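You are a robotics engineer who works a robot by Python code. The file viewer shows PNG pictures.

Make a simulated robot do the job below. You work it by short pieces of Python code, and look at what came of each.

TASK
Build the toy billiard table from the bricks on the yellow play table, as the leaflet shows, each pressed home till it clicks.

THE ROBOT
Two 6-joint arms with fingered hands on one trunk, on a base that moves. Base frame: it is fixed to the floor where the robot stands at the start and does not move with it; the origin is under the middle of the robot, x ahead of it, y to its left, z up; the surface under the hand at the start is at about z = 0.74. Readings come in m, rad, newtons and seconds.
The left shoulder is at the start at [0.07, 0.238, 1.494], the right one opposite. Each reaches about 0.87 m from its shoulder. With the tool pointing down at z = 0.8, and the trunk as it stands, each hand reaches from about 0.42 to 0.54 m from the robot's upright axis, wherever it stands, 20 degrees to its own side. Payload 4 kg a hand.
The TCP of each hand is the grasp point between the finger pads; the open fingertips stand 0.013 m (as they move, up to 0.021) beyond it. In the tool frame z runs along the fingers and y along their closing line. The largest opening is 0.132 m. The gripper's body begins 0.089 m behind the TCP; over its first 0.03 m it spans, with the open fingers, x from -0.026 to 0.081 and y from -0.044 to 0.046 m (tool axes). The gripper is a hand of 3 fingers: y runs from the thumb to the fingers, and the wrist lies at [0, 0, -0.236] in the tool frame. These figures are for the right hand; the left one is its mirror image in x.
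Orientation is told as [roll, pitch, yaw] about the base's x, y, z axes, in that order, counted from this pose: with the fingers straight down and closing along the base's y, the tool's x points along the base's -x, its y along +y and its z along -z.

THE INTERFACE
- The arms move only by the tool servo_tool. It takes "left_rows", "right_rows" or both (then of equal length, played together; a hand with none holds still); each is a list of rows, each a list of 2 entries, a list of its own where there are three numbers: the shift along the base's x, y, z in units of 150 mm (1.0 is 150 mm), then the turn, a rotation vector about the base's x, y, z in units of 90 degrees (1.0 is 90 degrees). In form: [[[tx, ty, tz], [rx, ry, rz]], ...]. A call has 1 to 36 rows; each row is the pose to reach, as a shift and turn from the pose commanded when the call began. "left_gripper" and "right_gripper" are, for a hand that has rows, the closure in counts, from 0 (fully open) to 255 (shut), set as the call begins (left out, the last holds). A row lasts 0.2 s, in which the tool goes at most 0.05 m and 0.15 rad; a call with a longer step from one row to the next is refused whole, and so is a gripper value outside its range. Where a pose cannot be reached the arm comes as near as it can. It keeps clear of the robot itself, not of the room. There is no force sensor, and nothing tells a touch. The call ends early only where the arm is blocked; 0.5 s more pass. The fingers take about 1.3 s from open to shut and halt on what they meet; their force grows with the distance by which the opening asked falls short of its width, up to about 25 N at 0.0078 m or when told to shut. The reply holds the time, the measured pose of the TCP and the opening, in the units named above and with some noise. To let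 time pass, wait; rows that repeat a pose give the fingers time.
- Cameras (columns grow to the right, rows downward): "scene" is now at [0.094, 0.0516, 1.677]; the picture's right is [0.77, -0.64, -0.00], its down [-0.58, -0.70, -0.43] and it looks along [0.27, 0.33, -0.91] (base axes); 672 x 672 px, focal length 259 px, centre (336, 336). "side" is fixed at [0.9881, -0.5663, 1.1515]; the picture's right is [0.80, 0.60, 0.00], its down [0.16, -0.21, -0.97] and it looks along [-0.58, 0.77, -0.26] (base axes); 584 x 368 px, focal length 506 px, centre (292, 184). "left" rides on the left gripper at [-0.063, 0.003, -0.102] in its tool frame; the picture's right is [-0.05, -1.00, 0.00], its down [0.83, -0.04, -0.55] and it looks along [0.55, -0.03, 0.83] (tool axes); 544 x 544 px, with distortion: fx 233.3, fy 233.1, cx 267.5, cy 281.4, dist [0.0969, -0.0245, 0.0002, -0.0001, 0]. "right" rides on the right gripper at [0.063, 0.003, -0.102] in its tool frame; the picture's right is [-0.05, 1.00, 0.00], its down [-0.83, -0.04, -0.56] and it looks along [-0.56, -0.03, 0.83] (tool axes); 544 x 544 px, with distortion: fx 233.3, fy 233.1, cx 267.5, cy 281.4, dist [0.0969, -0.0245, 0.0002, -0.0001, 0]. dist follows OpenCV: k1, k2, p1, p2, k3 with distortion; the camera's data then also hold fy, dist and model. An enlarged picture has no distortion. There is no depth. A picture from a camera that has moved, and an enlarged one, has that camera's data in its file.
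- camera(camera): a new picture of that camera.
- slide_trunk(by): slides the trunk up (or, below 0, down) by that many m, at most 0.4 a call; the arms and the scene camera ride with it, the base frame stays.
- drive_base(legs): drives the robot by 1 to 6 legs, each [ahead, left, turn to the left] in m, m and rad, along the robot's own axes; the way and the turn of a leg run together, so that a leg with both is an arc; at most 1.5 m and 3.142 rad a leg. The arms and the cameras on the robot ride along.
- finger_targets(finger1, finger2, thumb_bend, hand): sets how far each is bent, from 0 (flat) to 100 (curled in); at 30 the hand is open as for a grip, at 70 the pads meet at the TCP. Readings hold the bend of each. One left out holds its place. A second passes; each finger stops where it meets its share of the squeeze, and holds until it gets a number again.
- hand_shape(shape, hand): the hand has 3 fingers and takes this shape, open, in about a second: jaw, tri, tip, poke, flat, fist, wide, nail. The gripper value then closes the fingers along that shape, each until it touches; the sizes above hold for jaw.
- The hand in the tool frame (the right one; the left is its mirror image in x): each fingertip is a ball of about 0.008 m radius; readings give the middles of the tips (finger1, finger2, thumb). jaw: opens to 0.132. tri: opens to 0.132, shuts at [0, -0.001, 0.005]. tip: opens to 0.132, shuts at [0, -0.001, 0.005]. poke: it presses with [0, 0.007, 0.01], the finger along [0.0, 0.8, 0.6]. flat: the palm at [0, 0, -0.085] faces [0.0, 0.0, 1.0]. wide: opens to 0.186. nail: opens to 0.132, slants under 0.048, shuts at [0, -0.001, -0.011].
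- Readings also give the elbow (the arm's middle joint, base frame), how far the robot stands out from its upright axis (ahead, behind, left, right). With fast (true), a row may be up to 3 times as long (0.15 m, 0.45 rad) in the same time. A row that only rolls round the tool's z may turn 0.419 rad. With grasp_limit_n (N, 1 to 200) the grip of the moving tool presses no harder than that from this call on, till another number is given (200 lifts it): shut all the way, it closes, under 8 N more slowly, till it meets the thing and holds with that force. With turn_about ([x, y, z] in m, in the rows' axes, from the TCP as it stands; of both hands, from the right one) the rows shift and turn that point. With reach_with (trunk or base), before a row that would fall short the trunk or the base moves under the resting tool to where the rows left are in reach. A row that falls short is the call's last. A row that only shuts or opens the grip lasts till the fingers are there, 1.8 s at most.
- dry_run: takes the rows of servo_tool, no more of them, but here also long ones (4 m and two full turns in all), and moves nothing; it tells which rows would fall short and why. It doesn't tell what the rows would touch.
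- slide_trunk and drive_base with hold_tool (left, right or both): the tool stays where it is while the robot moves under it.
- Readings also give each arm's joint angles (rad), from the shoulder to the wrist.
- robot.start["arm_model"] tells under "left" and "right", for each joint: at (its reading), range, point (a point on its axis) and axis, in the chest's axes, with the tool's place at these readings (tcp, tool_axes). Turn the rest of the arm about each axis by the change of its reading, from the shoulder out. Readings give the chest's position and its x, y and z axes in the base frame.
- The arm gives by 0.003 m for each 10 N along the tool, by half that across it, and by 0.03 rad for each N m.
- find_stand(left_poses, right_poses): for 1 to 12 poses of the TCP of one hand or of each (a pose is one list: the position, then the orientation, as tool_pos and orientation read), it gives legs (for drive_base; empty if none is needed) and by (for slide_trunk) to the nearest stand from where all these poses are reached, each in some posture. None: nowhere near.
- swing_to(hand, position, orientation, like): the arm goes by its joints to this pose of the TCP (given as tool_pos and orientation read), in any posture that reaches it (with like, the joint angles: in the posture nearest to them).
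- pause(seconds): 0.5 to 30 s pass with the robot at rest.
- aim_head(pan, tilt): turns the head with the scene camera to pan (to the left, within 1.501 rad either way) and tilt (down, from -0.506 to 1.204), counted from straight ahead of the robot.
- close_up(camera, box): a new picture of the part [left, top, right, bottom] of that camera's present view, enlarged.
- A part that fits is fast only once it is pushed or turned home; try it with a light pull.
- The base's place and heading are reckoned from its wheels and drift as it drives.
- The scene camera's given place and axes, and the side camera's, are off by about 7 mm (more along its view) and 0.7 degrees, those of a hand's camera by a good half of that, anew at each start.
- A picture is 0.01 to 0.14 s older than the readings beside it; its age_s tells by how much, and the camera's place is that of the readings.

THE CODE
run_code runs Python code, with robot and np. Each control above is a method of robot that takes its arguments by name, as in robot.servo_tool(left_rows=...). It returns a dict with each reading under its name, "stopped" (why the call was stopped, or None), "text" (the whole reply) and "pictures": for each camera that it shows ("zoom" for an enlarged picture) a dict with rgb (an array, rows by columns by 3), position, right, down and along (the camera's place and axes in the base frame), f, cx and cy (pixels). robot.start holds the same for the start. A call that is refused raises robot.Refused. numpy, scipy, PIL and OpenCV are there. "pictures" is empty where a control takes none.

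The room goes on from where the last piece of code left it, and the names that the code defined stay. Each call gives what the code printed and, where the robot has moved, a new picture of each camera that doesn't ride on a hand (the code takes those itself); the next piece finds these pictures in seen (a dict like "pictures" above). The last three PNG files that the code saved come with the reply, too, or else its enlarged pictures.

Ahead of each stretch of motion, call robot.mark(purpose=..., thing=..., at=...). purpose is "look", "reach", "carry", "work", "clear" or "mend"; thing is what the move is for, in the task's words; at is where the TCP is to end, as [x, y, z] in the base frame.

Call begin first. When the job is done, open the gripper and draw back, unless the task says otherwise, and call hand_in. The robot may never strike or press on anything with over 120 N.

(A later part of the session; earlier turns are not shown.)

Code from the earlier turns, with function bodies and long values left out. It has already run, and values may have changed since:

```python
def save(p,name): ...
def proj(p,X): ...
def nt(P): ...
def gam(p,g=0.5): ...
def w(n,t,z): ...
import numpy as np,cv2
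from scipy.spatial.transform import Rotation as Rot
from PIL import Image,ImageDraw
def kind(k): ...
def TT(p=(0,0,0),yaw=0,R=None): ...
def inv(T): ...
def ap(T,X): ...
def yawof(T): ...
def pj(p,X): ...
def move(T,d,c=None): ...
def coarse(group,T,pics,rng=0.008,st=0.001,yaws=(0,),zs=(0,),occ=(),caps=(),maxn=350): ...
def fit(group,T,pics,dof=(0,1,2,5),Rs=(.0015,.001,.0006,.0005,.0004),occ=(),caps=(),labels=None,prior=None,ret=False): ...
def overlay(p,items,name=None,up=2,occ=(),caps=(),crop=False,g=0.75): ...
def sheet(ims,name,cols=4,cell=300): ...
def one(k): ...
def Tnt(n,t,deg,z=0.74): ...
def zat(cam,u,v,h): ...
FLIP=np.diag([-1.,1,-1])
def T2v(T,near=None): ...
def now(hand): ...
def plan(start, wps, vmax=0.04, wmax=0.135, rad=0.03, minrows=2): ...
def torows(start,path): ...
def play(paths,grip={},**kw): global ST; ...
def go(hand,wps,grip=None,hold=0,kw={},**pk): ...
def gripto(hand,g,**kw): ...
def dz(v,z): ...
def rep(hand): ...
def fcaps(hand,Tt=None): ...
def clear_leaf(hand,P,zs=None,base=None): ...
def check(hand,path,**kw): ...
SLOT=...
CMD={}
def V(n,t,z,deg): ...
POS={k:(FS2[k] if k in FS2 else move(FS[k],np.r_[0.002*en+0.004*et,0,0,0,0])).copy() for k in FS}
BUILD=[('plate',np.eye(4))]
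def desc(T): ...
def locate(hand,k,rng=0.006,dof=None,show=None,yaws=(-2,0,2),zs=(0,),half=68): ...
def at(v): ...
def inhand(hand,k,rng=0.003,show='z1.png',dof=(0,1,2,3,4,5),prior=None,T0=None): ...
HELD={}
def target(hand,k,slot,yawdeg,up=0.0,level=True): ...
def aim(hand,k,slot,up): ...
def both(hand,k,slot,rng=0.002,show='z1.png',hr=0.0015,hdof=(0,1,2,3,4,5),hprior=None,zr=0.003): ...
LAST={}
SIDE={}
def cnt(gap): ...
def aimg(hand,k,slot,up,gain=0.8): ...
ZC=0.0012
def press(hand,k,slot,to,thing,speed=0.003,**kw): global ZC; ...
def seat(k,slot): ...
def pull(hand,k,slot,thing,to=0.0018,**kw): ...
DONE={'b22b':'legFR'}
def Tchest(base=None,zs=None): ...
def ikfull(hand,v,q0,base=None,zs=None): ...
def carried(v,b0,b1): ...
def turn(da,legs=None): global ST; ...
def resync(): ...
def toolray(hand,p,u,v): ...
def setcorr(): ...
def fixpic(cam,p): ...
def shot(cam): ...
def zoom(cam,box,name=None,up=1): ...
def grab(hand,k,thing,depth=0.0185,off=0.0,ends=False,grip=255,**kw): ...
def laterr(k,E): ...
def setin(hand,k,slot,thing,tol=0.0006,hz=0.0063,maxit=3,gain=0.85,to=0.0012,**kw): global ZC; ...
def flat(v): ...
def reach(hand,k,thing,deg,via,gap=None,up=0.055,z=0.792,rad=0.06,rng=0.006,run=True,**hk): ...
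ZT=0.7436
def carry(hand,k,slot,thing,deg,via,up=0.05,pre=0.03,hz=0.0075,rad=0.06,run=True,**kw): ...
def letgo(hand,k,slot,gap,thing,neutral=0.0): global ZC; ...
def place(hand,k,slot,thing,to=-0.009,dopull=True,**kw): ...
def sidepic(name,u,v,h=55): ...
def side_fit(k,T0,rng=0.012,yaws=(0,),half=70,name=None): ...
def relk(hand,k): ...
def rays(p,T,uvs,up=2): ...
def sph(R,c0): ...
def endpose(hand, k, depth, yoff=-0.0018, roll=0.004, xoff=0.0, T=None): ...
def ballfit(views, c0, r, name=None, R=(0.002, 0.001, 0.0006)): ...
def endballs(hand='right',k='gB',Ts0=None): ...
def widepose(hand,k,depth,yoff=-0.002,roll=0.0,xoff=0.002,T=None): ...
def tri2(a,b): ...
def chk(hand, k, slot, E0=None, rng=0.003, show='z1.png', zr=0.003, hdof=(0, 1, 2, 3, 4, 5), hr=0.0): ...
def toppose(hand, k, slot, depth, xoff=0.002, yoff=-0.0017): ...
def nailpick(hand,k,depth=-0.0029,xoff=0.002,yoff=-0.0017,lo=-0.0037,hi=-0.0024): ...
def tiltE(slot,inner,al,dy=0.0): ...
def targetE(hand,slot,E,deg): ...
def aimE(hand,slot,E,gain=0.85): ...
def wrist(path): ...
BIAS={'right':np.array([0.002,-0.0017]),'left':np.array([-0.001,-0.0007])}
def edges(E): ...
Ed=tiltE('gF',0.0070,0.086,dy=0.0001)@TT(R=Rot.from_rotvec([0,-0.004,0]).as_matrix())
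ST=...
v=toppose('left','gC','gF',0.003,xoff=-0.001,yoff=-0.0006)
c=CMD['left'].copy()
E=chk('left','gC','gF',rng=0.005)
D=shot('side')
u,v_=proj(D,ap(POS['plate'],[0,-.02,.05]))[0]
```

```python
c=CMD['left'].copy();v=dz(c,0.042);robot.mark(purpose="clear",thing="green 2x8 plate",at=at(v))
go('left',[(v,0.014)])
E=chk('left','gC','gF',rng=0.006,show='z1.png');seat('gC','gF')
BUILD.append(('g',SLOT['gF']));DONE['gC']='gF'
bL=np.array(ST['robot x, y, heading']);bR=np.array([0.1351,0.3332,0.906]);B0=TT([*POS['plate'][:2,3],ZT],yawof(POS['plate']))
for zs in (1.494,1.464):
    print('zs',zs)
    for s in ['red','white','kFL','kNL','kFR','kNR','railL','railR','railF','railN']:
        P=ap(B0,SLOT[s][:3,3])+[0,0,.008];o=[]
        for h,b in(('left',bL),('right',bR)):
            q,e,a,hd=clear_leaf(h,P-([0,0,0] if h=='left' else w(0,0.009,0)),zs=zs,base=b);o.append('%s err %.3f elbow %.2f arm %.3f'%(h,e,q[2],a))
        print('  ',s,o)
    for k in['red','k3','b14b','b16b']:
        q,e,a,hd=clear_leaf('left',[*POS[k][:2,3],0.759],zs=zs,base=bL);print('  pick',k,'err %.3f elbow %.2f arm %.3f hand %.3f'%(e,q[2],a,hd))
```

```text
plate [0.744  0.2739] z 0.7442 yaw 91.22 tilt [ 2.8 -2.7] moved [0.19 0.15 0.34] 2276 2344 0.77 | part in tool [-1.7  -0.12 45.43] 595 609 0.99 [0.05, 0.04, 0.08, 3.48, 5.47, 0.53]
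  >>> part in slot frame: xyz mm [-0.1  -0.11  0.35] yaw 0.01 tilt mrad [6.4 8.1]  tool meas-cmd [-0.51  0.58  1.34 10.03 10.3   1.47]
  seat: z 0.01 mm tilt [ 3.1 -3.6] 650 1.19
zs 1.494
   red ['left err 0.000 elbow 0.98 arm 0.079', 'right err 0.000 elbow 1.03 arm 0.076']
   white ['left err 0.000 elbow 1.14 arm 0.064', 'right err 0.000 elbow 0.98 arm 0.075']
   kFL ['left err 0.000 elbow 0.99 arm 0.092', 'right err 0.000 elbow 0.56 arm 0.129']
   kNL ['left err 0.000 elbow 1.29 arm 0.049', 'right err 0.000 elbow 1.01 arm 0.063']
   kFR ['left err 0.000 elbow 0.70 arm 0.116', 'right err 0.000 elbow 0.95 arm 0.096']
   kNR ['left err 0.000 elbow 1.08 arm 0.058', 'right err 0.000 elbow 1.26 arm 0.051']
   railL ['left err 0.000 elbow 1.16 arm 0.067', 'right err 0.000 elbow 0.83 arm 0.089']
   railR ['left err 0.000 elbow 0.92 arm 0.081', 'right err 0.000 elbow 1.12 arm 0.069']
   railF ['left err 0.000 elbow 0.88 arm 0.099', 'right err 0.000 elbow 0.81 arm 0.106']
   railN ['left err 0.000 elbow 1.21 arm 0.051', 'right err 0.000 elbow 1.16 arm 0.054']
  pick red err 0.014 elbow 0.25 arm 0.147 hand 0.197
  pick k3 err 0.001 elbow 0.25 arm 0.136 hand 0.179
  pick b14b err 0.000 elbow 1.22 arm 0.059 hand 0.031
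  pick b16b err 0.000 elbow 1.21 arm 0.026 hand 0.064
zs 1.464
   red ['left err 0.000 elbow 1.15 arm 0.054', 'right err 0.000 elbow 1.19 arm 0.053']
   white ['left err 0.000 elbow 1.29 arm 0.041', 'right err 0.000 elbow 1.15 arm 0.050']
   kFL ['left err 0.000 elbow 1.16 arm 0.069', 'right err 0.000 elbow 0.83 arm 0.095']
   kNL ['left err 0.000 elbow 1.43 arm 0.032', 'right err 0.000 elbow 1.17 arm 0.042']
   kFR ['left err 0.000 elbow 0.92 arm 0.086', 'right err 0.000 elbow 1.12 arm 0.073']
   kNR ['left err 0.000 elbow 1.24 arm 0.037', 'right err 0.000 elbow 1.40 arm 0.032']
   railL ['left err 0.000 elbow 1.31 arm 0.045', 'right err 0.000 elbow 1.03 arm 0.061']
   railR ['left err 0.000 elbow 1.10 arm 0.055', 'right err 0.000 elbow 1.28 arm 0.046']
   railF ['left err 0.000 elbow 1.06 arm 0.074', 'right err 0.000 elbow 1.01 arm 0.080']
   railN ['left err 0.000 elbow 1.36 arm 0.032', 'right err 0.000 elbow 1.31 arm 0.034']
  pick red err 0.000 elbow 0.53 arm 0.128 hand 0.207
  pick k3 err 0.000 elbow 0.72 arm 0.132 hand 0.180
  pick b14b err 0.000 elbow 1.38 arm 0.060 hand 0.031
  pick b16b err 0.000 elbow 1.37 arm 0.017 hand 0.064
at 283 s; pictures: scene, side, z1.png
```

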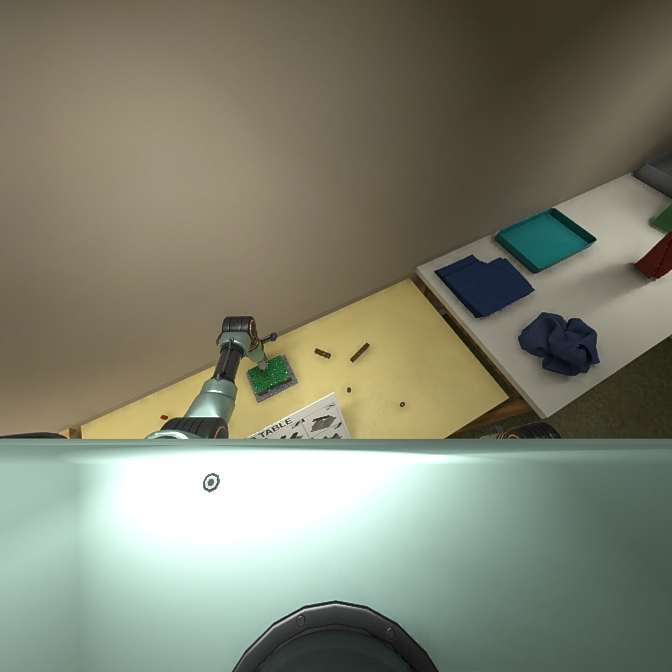

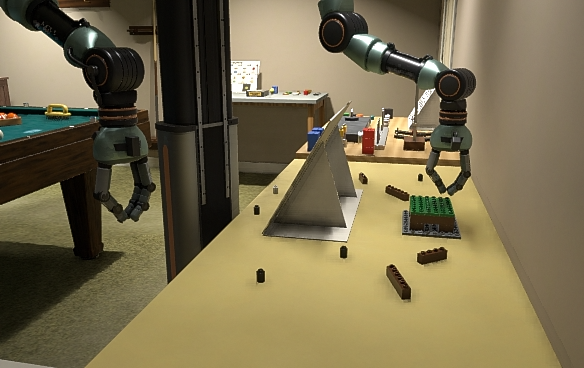

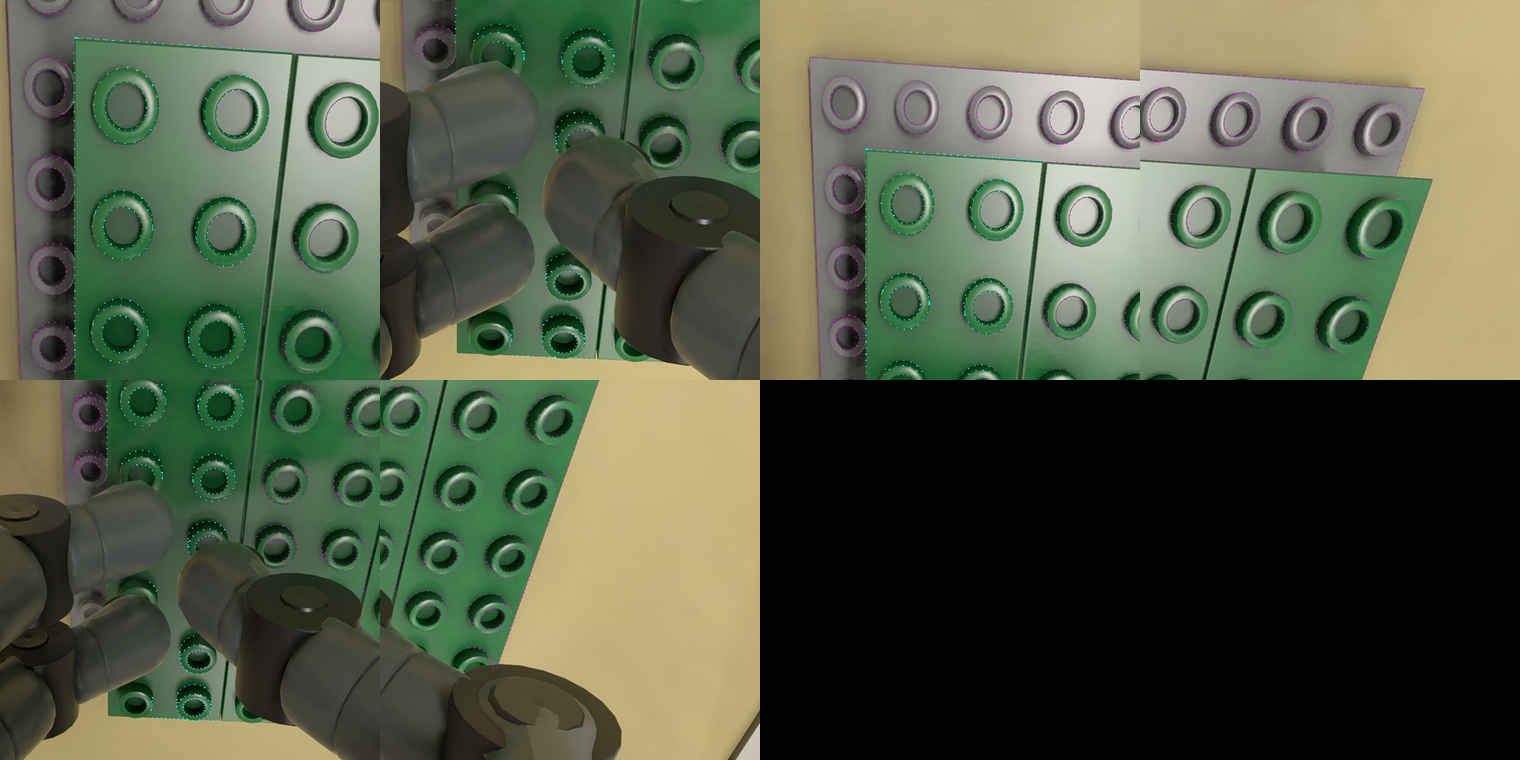

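```python
POS['red']=Tnt(0.776,0.6555,0,ZT);POS['k3']=Tnt(0.7245,0.690,0,ZT)
v=V(0.776,0.6555,0.822,-89);v[3:5]=[-0.006,-0.007]
robot.mark(purpose="reach",thing="red round brick",at=at(dz(v,-0.062)))
ST=robot.hand_shape(shape='jaw',hand='left')
p=plan(CMD['left'],[V(0.776,0.45,0.85,-89),(v,0.04)],rad=0.06);check('left',p);r=robot.dry_run(left_rows=torows(CMD['left'],p))['text'];print(r)
def trunk(by):
    global ST
    z0=ST['chest position'][2];ST=robot.slide_trunk(by=float(by));print('trunk',z0,'->',ST['chest position'][2],ST['stopped'])
    for h in('left','right'):CMD[h][2]+=by
    for h in('left','right'):print(h,((T2v(now(h),CMD[h][5])-CMD[h])*1e3).round(1))
if r.startswith('every row'):
    play({'left':p},{'left':cnt(0.032)});trunk(-0.03);rep('left')
    locate('left','red',0.006,show='z1.png',zs=(-.002,0,.002));save(shot('left'),'z2.png')
D=shot('side');u,v_=proj(D,ap(POS['plate'],[0,0,.04]))[0];sidepic('z3.png',u,v_,49);
```

```text
check left rows 12 ik err 0.000 arm clr 0.091 hand clr 0.174 qmin [-0.12  0.07  0.83] qmax [0.16 0.71 1.3 ]
every row is in reach
left fingertips at the last pose, as now bent (base frame): [[0.518, 0.932, 0.816], [0.508, 0.953, 0.816], [0.378, 0.881, 0.818]]
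trunk 1.4937 -> 1.4639 None
left [-1.2  0.3  0.8  6.1 10.9  5.4]
right [-0.1  0.8 -0.9 -6.1 -7.   0.8]
left nt [0.775 0.656] z 0.7928 yaw -88.7 meas-cmd mm [-1.24  0.27  0.85] mrad [ 6.1 10.9  5.4] gap 0.0341 tips [[-0.012, 0.0242, 0.0049], [0.0125, 0.0253, 0.0052], [-0.0003, -0.0254, 0.0033]] q [-0.096, 0.719, 0.0, 0.859, 0.906, -0.976, -0.049] zs 1.4639
red [0.7754 0.658 ] z 0.7416 yaw 0.00 tilt [0. 0.] moved [-1.6  2.1 -2. ] 2.53 {'n': 154, 'N': 155, 'sg': 1.72, 'sd': [0.05, 0.06, 0.0, 0.0, 0.0, 0.0]}
at 289 s; pictures: scene, side, z1.png, z2.png, z3.png
```

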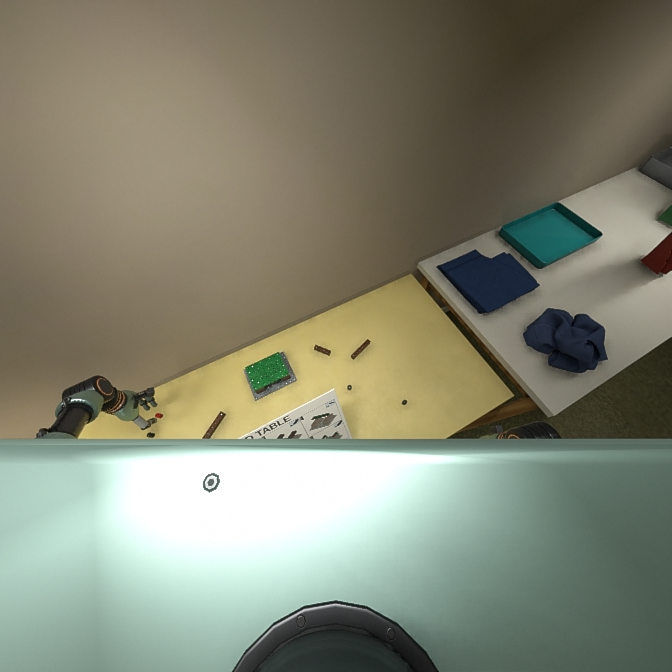

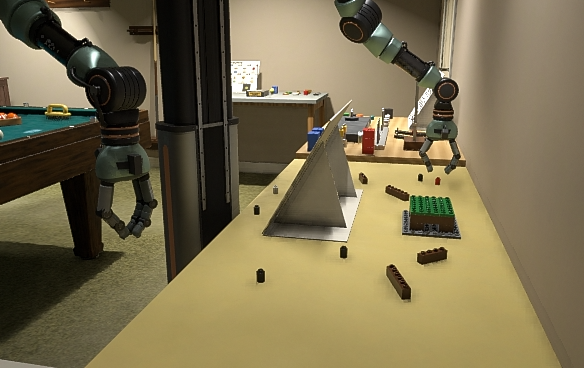

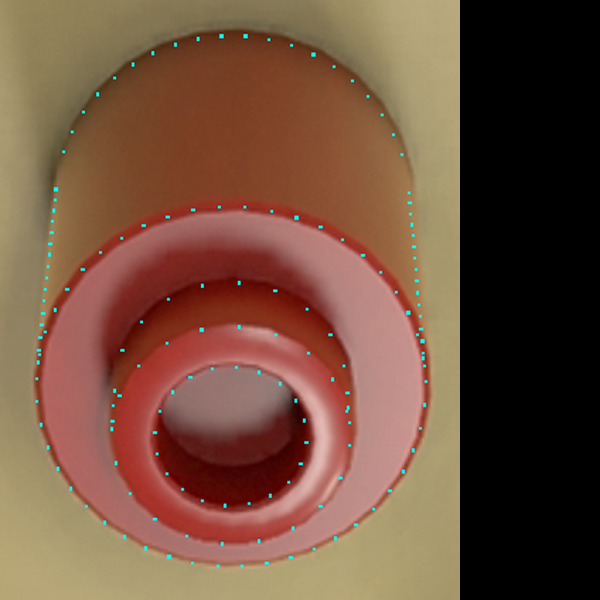

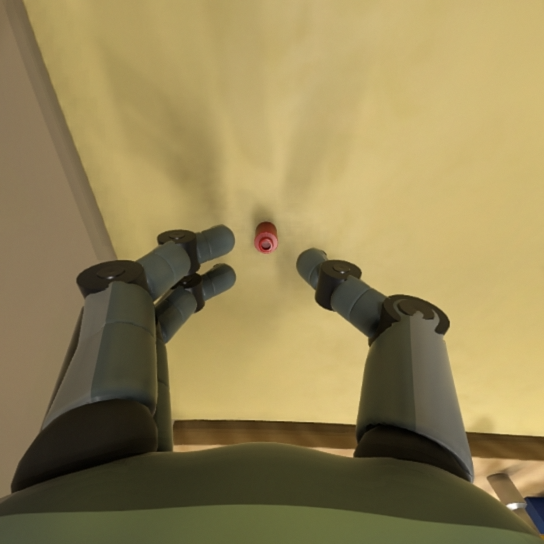

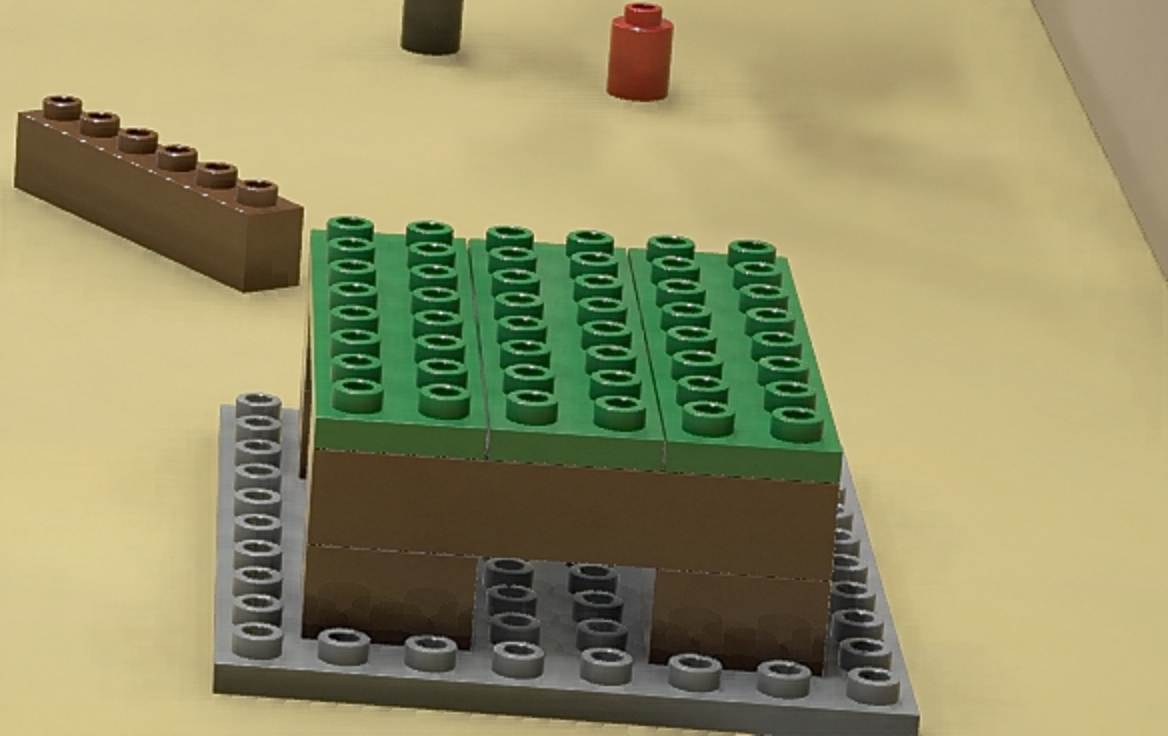

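```python
def locr(hand,k,rng=0.005,show='z1.png'):
    POS[k]=TT([*POS[k][:2,3],ZT]);return locate(hand,k,rng,show=show,zs=(0,))
def roundpose(hand,k,depth=0.0165,roll=0.035):
    m=T2v(now(hand),CMD[hand][5]);b=BIAS[hand]
    return widepose(hand,k,depth,xoff=b[0],yoff=b[1]+0.003,roll=roll,T=TT(POS[k][:3,3],m[5]))
def grabr(hand,k,thing,force=12,depth=0.0165):
    v=roundpose(hand,k,depth);robot.mark(purpose="reach",thing=thing,at=at(v))
    go(hand,[(dz(v,0.02),0.01),(v,0.009)],rad=0.006,hold=1)
    locr(hand,k,0.003,show=None);H=relk(hand,k);e=H[:2,3]-BIAS[hand]-[0,0.003]
    if np.abs(e).max()>0.0017 or abs(H[2,3]-depth)>0.0018:
        v=roundpose(hand,k,depth);c=CMD[hand];go(hand,[(c+0.85*(v-c),0.003)],hold=1);locr(hand,k,0.003,show=None);H=relk(hand,k)
    gripto(hand,255,grasp_limit_n=force);rep(hand);HELD[hand]=inv(now(hand))@TT(POS[k][:3,3],CMD[hand][5])
    inhand(hand,k,rng=0.003,show='z1.png',prior=[1,1,.001,.05,.05,1])
locr('left','red',show=None);grabr('left','red','red round brick')
D=shot('side');u,v_=proj(D,POS['red'][:3,3]+[0,0,.02])[0];sidepic('z3.png',u,v_,49);
p=shot('left');u,v_=proj(p,ap(now('left'),[0,0,0]))[0];gam(zat('left',u,v_,60),.6).resize((900,900),Image.BICUBIC).save('z2.png')
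```

```text
red [0.7754 0.6571] z 0.7436 yaw -23.78 tilt [0. 0.] moved [ 0.4 -0.9  0. ] 2.68 {'n': 154, 'N': 154, 'sg': 0.83, 'sd': [0.03, 0.03, 0.0, 0.0, 0.0, 0.0]}
red [0.7766 0.6575] z 0.7436 yaw -23.78 tilt [0. 0.] moved [0.9 0.9 0. ] 2.46 {'n': 156, 'N': 156, 'sg': 2.21, 'sd': [0.05, 0.07, 0.0, 0.0, 0.0, 0.0]}
  part in tool: mm [ 0.61  2.48 16.72] up mrad [-2.  33.1] yaw 65.16
left nt [0.774 0.657] z 0.7605 yaw -88.9 meas-cmd mm [ 0.39 -0.09  1.29] mrad [4.2 9.2 1. ] gap 0.0072 tips [[-0.0111, 0.0074, 0.0037], [0.0122, 0.0091, 0.0051], [-0.0002, -0.0115, 0.0025]] q [0.019, 0.651, 0.0, 0.621, 0.916, -0.85, -0.211] zs 1.4639
in hand red pos mm [ 0.3   3.58 15.5 ] up in tool mrad [23.9 79.8] yaw 0.03 2.42 {'n': 43, 'N': 48, 'sg': 1.14, 'sd': [0.39, 0.7, 0.92, 19.79, 13.1, 0.0]} | world [0.7779 0.6574] z 0.7451 yaw -88.96 tilt [46.3 26.4]
at 293 s; pictures: scene, side, z1.png, z3.png, z2.png
```

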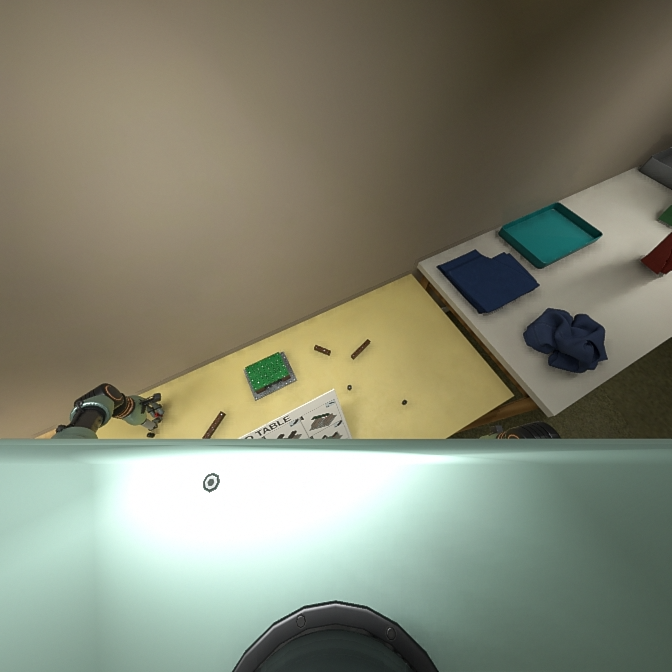

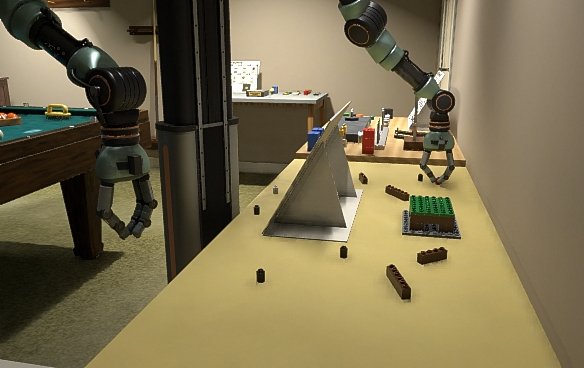

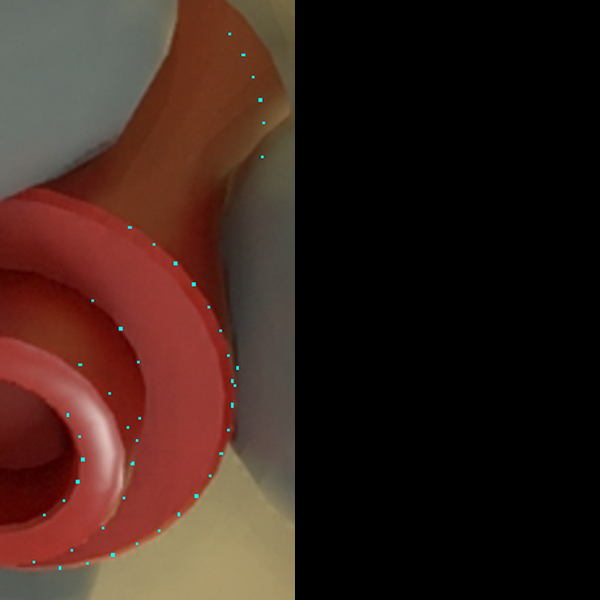

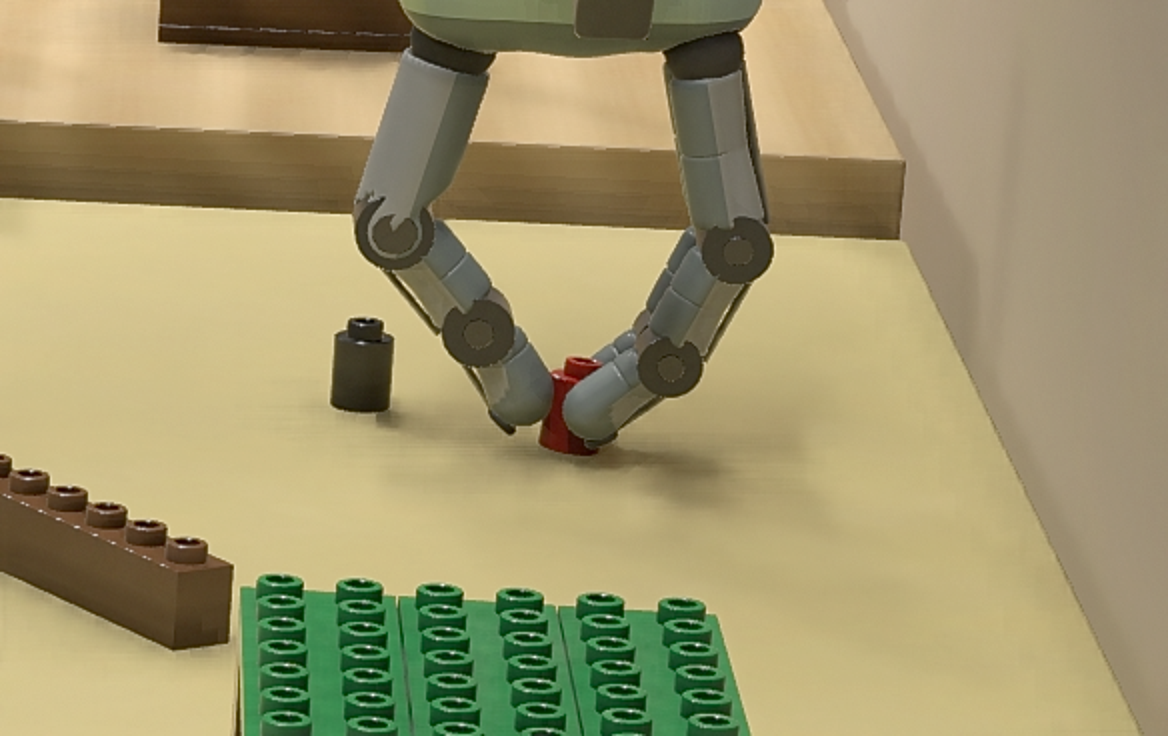

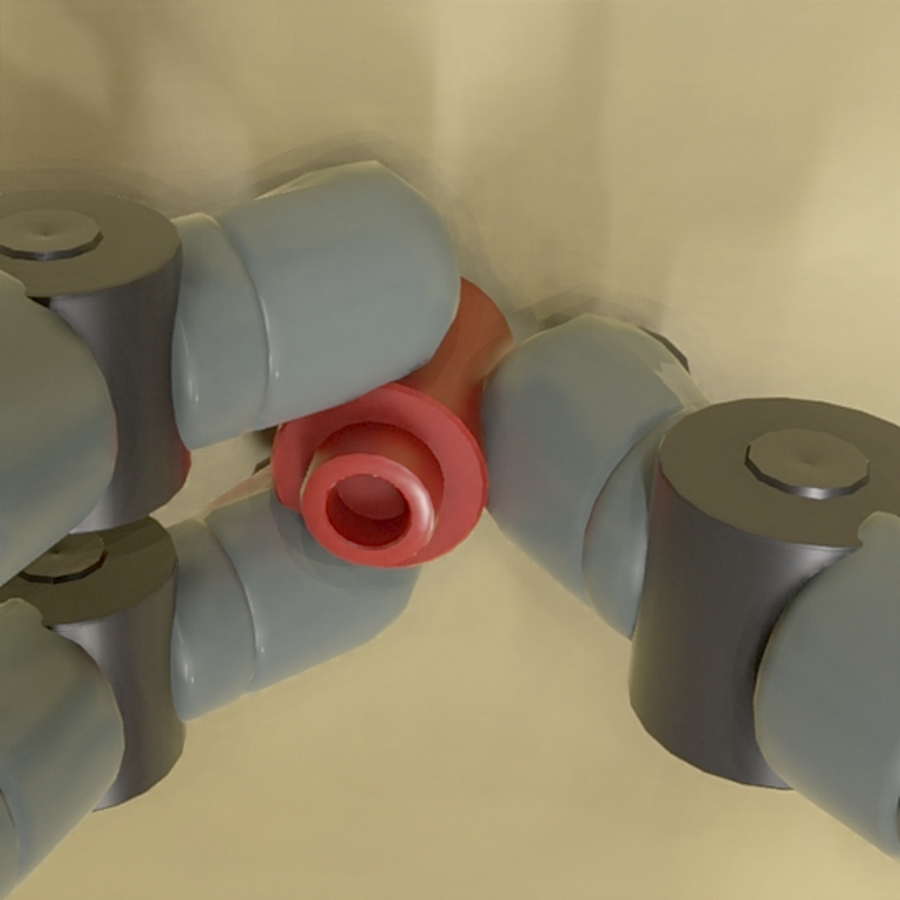

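```python
ZBI={'right':-0.004,'left':-0.0037}
_fcaps0=fcaps
def fcaps(hand,Tt=None):
    if not FINE:return _fcaps0(hand,Tt)
    Tt=now(hand) if Tt is None else Tt;C=[];b0=np.r_[BIAS[hand],ZBI[hand]]
    for i,t in enumerate(np.array(ST[hand+'_fingertips'])):
        s=1 if i<2 else -1;t=t+b0;t[0]=b0[0]+(0 if i==2 else .012*np.sign(t[0]-b0[0]));r=.0087 if i<2 else .0100;ph=np.radians(44 if i<2 else 33)
        b=t+.022*np.array([0,s*np.sin(ph),-np.cos(ph)]);c=np.array([t[0],t[1]*.55+s*.028,-.052]);d=np.array([t[0],s*.035,-.1])
        C+=[(ap(Tt,t),ap(Tt,b),r),(ap(Tt,b),ap(Tt,b),.0135),(ap(Tt,b*.6+c*.4),ap(Tt,c),.016),(ap(Tt,c),ap(Tt,d),.02)]
    return C
FINE=True
Tt=now('left');H=TT([0,0.002,0.0158],R=Rot.from_rotvec([0.16,0,0]).as_matrix()@FLIP)
inhand('left','red',rng=0.002,T0=Tt@H,show=None,prior=[1,1,.001,.1,.1,1]);inhand('left','red',rng=0.001,show='z1.png',prior=[1,1,.001,.1,.1,1])
Th=Tt@HELD['left']
for t in ST['left_fingertips']:print((ap(inv(Th),ap(Tt,np.array(t)+np.r_[BIAS['left'],ZBI['left']]))*1e3).round(1))
```

```text
in hand red pos mm [-1.27  2.85 13.69] up in tool mrad [ 46.  118.8] yaw 0.04 2.76 {'n': 82, 'N': 83, 'sg': 0.58, 'sd': [0.19, 0.24, 0.34, 5.55, 6.59, 0.0]} | world [0.7771 0.6558] z 0.7469 yaw -88.99 tilt [85.1 49.3]
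in hand red pos mm [-1.61  2.88 13.39] up in tool mrad [ 52.6 116.7] yaw 0.04 0 {'n': 84, 'N': 85, 'sg': 0.54, 'sd': [0.18, 0.24, 0.32, 5.41, 5.92, 0.0]} | world [0.7772 0.6554] z 0.7472 yaw -89.00 tilt [82.8 55.8]
[11.2  2.3 13.2]
[-12.2   4.   13.2]
[  0.4 -16.7  12.7]
at 293 s; pictures: z1.png
```

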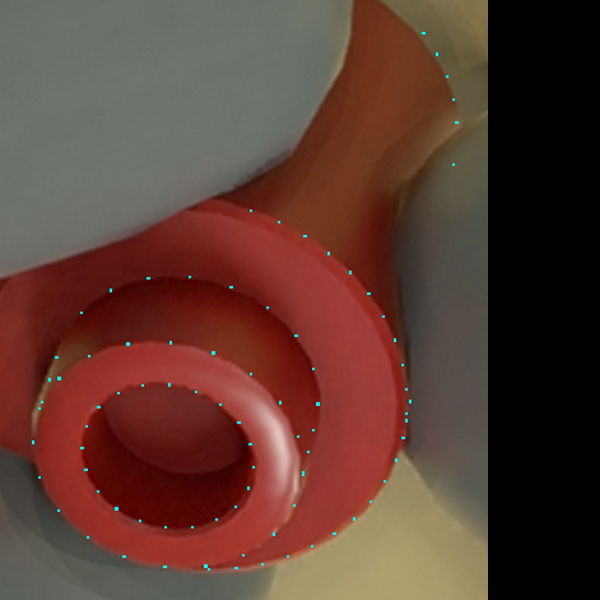

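```python
def sidereg(hand,occE=None,cen=(0,0,0.05)):
    # side picture re-expressed in the hand camera's world, by registering the build in both
    Tb=POS['plate'];T=SIDE.get('T6')
    if T is None:T=TT(Tb[:3,3]+w(-0.002,-0.006,0),yawof(Tb));T[2,3]=0.74;r=0.012
    else:r=0.004
    D=shot('side');u,v=proj(D,ap(T,[0,0,0.04]))[0];p=zat('side',u,v,49);A=T@inv(Tb)
    cp=lambda A:[(ap(A,a),ap(A,b),rr+.002) for a,b,rr in LAST['caps']];oc=lambda T:[] if occE is None else [(occE[0],T@occE[1])]
    T,s=coarse(BUILD,T,[p],rng=r,st=max(.0007,r/10),caps=cp(A),occ=oc(T),maxn=300);A=T@inv(Tb)
    T,i=fit(BUILD,T,[p],dof=range(6),caps=cp(A),occ=oc(T),prior=[.003,.003,.0005,.01,.01,.01],Rs=(.0015,.001,.0008,.0006));SIDE['T6']=T
    A=Tb@inv(T);q=dict(p);q['position']=ap(A,p['position'])
    for kx in('right','down','along'):q[kx]=A[:3,:3]@p[kx]
    print('  side reg',desc(T),i['n'],i['N'],i['sg']);return q
def both2(hand,k,slot,rng=0.003,show='z1.png',zp=0.002,first=False):
    H0=HELD[hand].copy();E=both(hand,k,slot,rng=rng,show=None,hr=0.003 if first else 0.0,hprior=[1,1,zp,.1,.1,1]);Tb=LAST['Tb'];Tt=LAST['Tt'];g=one(k);caps=LAST['caps']
    q=sidereg(hand,(kind(k),SLOT[slot]@E));occ=[(a,Tb@b) for a,b in BUILD];Th=LAST['Th'];rd=kind(k)=='r'
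    ray=Th[:3,3]-LAST['ph'][0]['position'];ray/=np.linalg.norm(ray);best=None
    for s in np.arange(-.004,.0041,.0005):
        T1=move(Th,np.r_[ray*s,0,0,0]);_,sc=coarse(g,T1,[q],rng=0,st=.001,caps=caps,occ=occ)
        if best is None or sc>best[0]:best=(sc,T1,s)
    Th,i=fit(g,best[1],LAST['ph']+[q]*3,dof=(0,1,2,3,4) if rd else range(6),caps=caps,occ=occ,Rs=(.0008,.0006,.0005,.0004))
    E=inv(Tb@SLOT[slot])@Th;HELD[hand]=inv(Tt)@Th;LAST.update(Th=Th,E=E,q=q)
    print('  ==> two views: xyz mm',(E[:3,3]*1e3).round(2),'tilt',(E[:2,2]*1e3).round(1),'ray shift %.1f'%(best[2]*1e3),'held',(HELD[hand][:3,3]*1e3).round(2),(HELD[hand][:2,2]*1e3).round(0),i['n'],i['N'],i['sg'])
    if show:
        u,v=pj(q,ap(Th,[0,0,.008]))[0];b=overlay(q,[(g,Th),(BUILD,Tb)],caps=caps,up=4).crop((int(4*u-330),int(4*v-330),int(4*u+330),int(4*v+330)))
        sheet([overlay(LAST['ph'][0],[(g,Th),(BUILD,Tb)],caps=caps,up=2),b],show,2,700)
    return E
H=HELD['left'].copy();H[:3,3]=[-0.0005,0.0029,0.015];H[:3,:3]=Rot.from_rotvec([0.117,-0.03,0]).as_matrix()@FLIP;HELD['left']=H;print(H[:2,2])
POS['plate']=TT([*POS['plate'][:2,3],ZT],yawof(POS['plate']))
c=CMD['left'].copy();v=target('left','red','red',-89,up=0.010);v[3:5]-=[0.007,0.009];print(nt(v),v)
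p=plan(c,[(dz(c,0.06),0.025),V(0.77,0.50,0.85,-89),dz(v,0.025),(v,0.01)],rad=0.05);check('left',wrist(p))
r=robot.dry_run(left_rows=torows(CMD['left'],p))['text'];print(r)
if r.startswith('every row'):
    robot.mark(purpose="carry",thing="red round brick",at=at(dz(v,-0.01)))
    play({'left':np.vstack([p,p[-1:]])});rep('left')
    E=both2('left','red','red',rng=0.005,first=True)
```

```text
[0.02992711 0.11671572]
[0.748 0.25 ] [ 0.58372898  0.53020559  0.8193672   0.11003502  0.02093158 -1.13834303]
check left rows 16 ik err 0.000 arm clr 0.044 hand clr 0.123 qmin [-0.24 -0.07  0.7 ] qmax [0.05 0.77 1.52]
every row is in reach
left fingertips at the last pose, as now bent (base frame): [[0.596, 0.522, 0.816], [0.588, 0.545, 0.816], [0.574, 0.525, 0.815]]
left nt [0.747 0.251] z 0.8189 yaw -88.8 meas-cmd mm [-1.53  0.84 -0.47] mrad [6.6 6.3 3.6] gap 0.0058 tips [[-0.0111, 0.0074, 0.0037], [0.0122, 0.0091, 0.0051], [0.0001, -0.0095, 0.0016]] q [0.035, -0.066, 0.0, 1.335, -0.152, -1.283, 0.527] zs 1.4652
plate [0.7428 0.2732] z 0.7437 yaw 91.14 tilt [3.5 1.7] moved [-0.78 -1.13  0.12] 2536 2646 0.71 | held [-1.65  2.52 13.44] slip [-1.15 -0.38 -1.56] 68 70 0.47 [0.18, 0.27, 0.33, 5.58, 6.58, 0.0]
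  >>> part in slot frame: xyz mm [ 0.81  0.61 10.87] yaw 0.00 tilt mrad [ 25.9 -80.2]  tool meas-cmd [-1.53  0.84 -0.47  6.63  6.28  3.58]
  side reg [0.7383 0.2633] z 0.7431 yaw 90.75 tilt [ 1.6 -2.1] 3955 4406 0.67
  ==> two views: xyz mm [ 1.76  0.77 10.12] tilt [  7.3 -92.4] ray shift 1.0 held [-0.72  2.26 14.19] [ 36. 211.] 245 273 0.61
at 297 s; pictures: scene, side, z1.png
```

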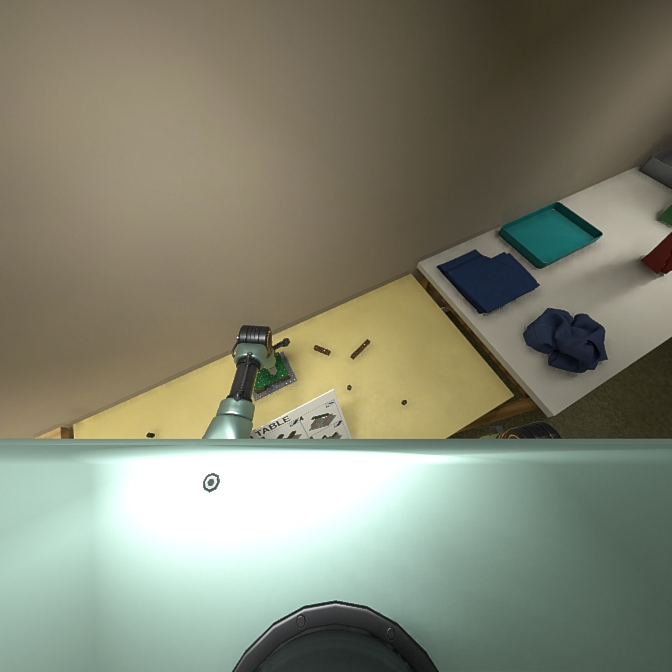

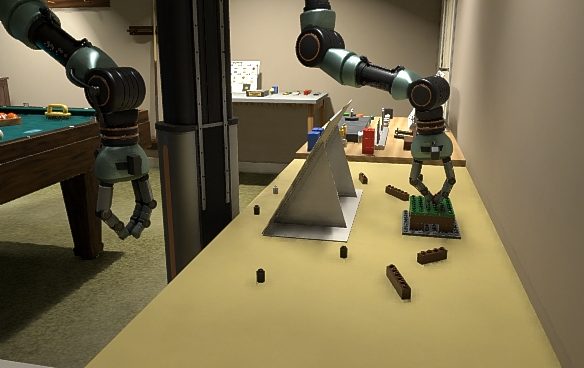

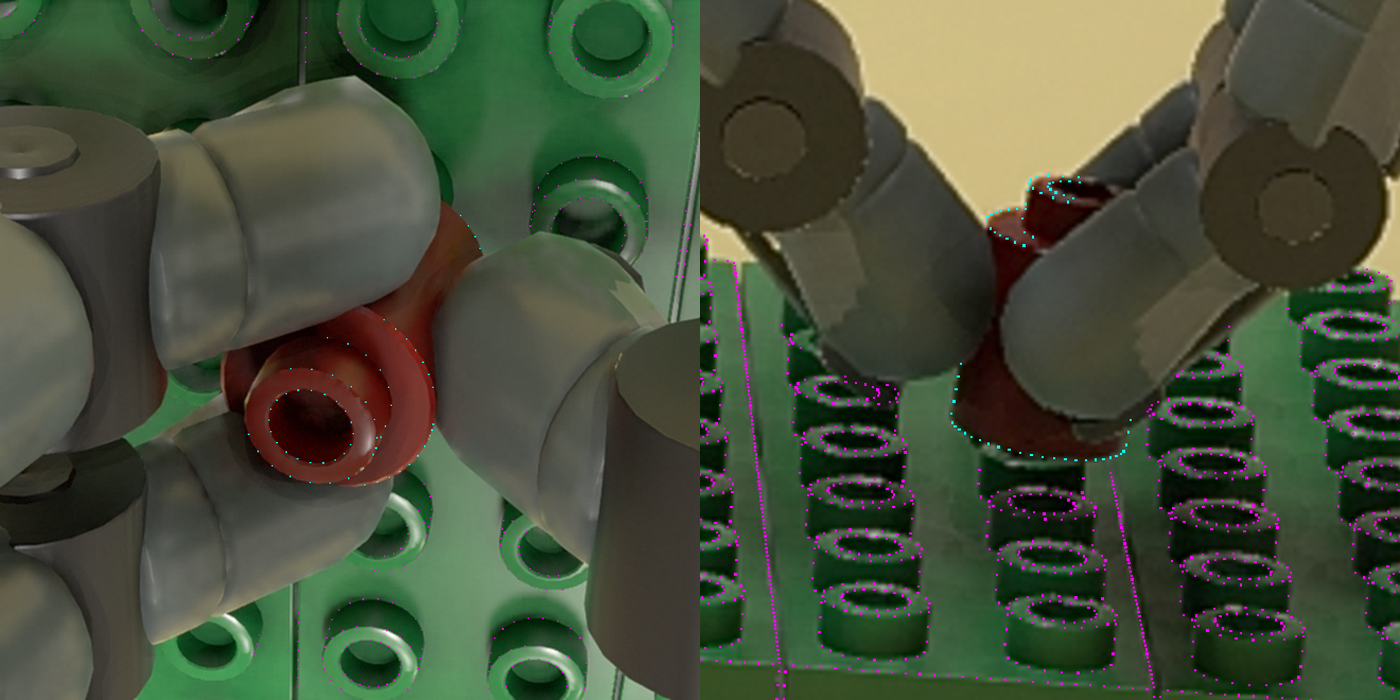

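```python
m=T2v(now('left'),CMD['left'][5]);E=LAST['E'];d=POS['plate'][:3,:3]@(np.array([0,0,0.0075])-E[:3,3]);v=CMD['left'].copy();v[:3]+=d*[.85,.85,1]
go('left',[(v,0.001)],hold=4,kw=dict(grasp_limit_n=5));rep('left')
E=both2('left','red','red',rng=0.003,first=True)
```

```text
left nt [0.748 0.249] z 0.8172 yaw -88.8 meas-cmd mm [-0.28  0.    0.46] mrad [8.6 6.2 3.8] gap 0.004 tips [[-0.0111, 0.0074, 0.0037], [0.0122, 0.0091, 0.0051], [0.0004, -0.011, 0.003]] q [0.042, -0.07, 0.0, 1.323, -0.155, -1.278, 0.531] zs 1.4652
plate [0.7434 0.2731] z 0.7432 yaw 91.15 tilt [1.7 1.1] moved [ 0.62  0.12 -0.49] 2585 2684 0.72 | held [ 2.43  1.12 19.38] slip [ 3.15 -1.15  5.2 ] 57 61 1.64 [0.7, 0.85, 1.33, 16.17, 25.46, 0.0]
  >>> part in slot frame: xyz mm [2.47 0.34 3.73] yaw 0.00 tilt mrad [ -8.9 -89.2]  tool meas-cmd [-0.28  0.    0.46  8.62  6.21  3.76]
  side reg [0.7382 0.2629] z 0.7432 yaw 90.73 tilt [ 1.5 -2.5] 3790 4213 0.64
  ==> two views: xyz mm [-1.04 -0.31  8.26] tilt [ 15.4 -31.9] ray shift -4.0 held [-0.94  2.31 14.87] [ 44. 152.] 263 302 0.58
at 299 s; pictures: scene, side, z1.png
```

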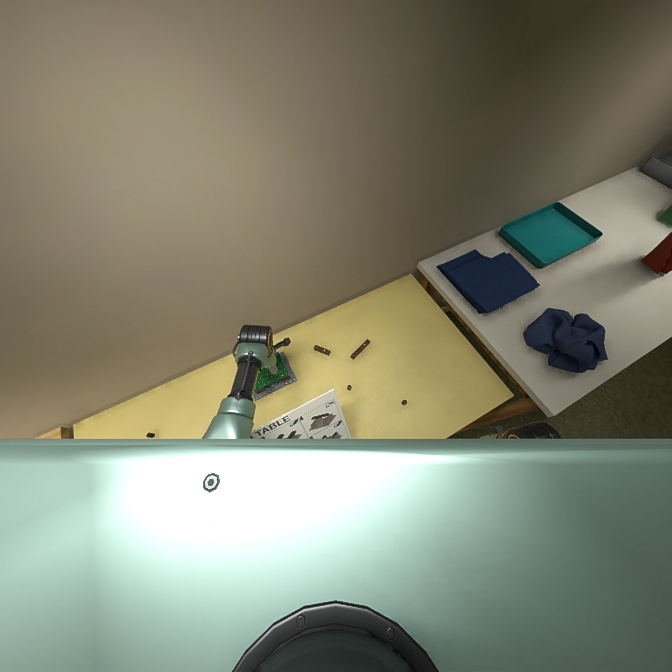

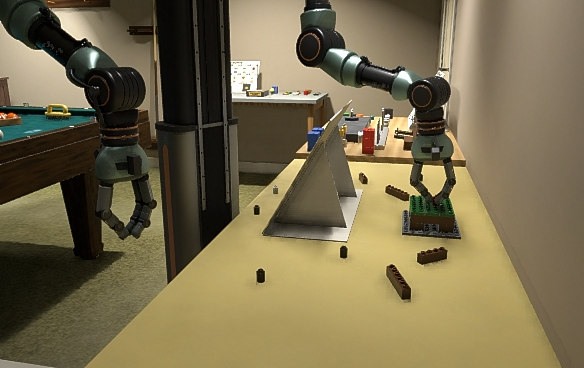

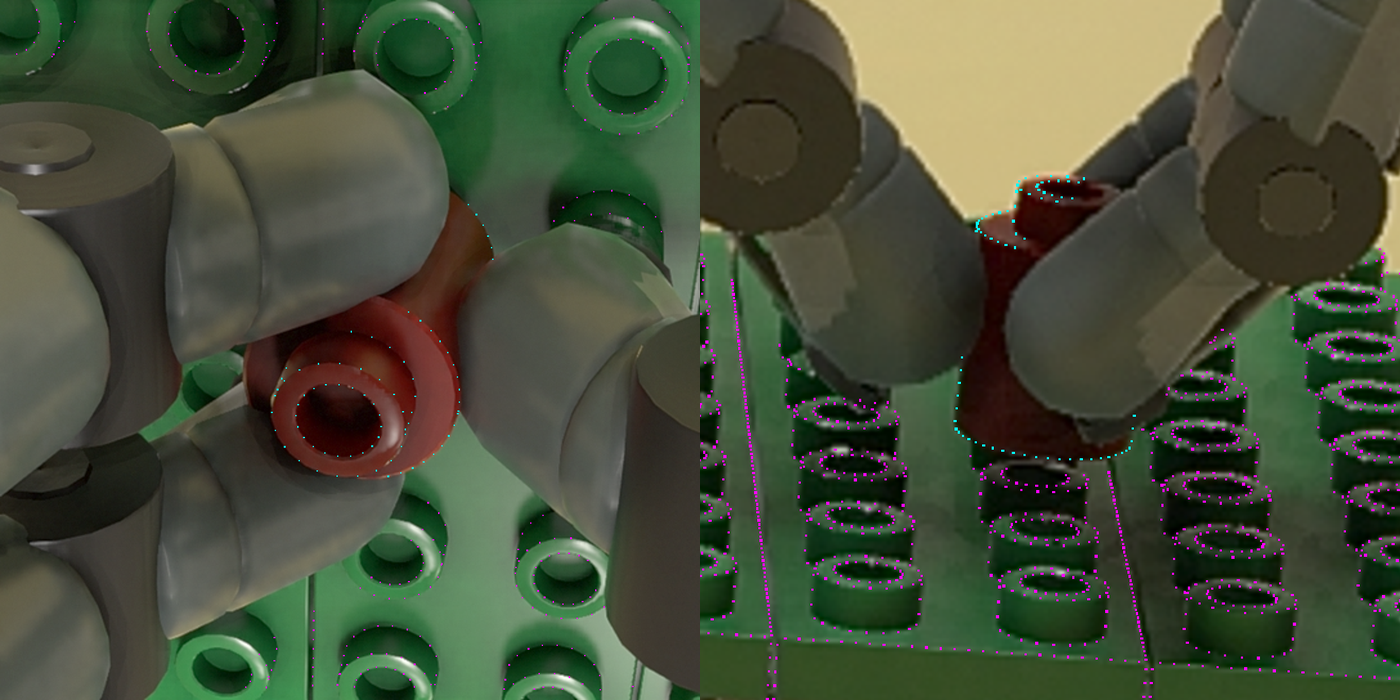

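```python
def setin2(hand,k,slot,thing,tol=0.00055,hz=0.0062,maxit=3,gain=0.8,to=0.0015):
    global ZC
    E=LAST['E'];robot.mark(purpose="carry",thing=thing,at=at(aim(hand,k,slot,0)))
    for i in range(maxit):
        if laterr(k,E)<tol and np.linalg.norm(E[:2,2])<0.035:break
        go(hand,[(aimg(hand,k,slot,hz,gain),0.002)],hold=1);E=both2(hand,k,slot)
    if laterr(k,E)>0.0008:print('not centred');return False
    v=aimg(hand,k,slot,to,gain);mid=dz(v,max(0.0052,E[2,3]-0.0005)-to)
    go(hand,[(mid,0.001),(v,0.0016)],hold=1,rad=0.0003);ZC=to;E=both2(hand,k,slot)
    return E[2,3]<0.0038
print(setin2('left','red','red','red round brick'));rep('left')
```

```text
plate [0.7433 0.272 ] z 0.7446 yaw 91.23 tilt [3.9 0.5] moved [ 0.33 -1.05  1.37] 2572 2663 0.69 | held [ 0.04  2.02 16.11] slip [ 0.98 -0.3   1.24] 70 73 1.17 [0.4, 0.58, 0.75, 10.95, 15.15, 0.0]
  >>> part in slot frame: xyz mm [ 1.13 -0.17  4.45] yaw 0.00 tilt mrad [ -9.8 -26.1]  tool meas-cmd [ 0.4  -0.7   1.33  3.72 12.81  6.73]
  side reg [0.7382 0.2629] z 0.7433 yaw 90.74 tilt [ 1.4 -2.4] 3681 4097 0.65
  ==> two views: xyz mm [ 0.02 -0.32  5.7 ] tilt [-1.4 -7.4] ray shift -1.5 held [-1.01  2.34 14.84] [ 45. 150.] 252 302 0.79
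plate [0.7431 0.2718] z 0.7446 yaw 91.19 tilt [4.5 2.5] moved [-0.11 -0.21 -0.03] 2521 2612 0.65 | held [ 0.55  1.74 16.3 ] slip [ 1.56 -0.6   1.46] 62 63 1.43 [0.52, 0.79, 1.01, 15.07, 19.54, 0.0]
  >>> part in slot frame: xyz mm [1.29 0.01 1.38] yaw 0.00 tilt mrad [-11.3 -31.5]  tool meas-cmd [ 0.58 -0.92  2.68  6.58  8.3  -2.41]
  side reg [0.7383 0.2631] z 0.7432 yaw 90.75 tilt [ 1.2 -2.5] 3569 3986 0.65
  ==> two views: xyz mm [ 4.88 -0.3  -2.7 ] tilt [-50.5 -43.1] ray shift 4.0 held [ 3.96  1.38 20.52] [ -7. 195.] 77 102 0.65
True
left nt [0.748 0.248] z 0.8130 yaw -89.2 meas-cmd mm [ 0.58 -0.92  2.68] mrad [ 6.6  8.3 -2.4] gap 0.0039 tips [[-0.0116, 0.0062, 0.0043], [0.0122, 0.0091, 0.0051], [0.0004, -0.011, 0.003]] q [0.031, -0.084, 0.0, 1.311, -0.201, -1.234, 0.538] zs 1.4653
at 301 s; pictures: scene, side, z1.png
```

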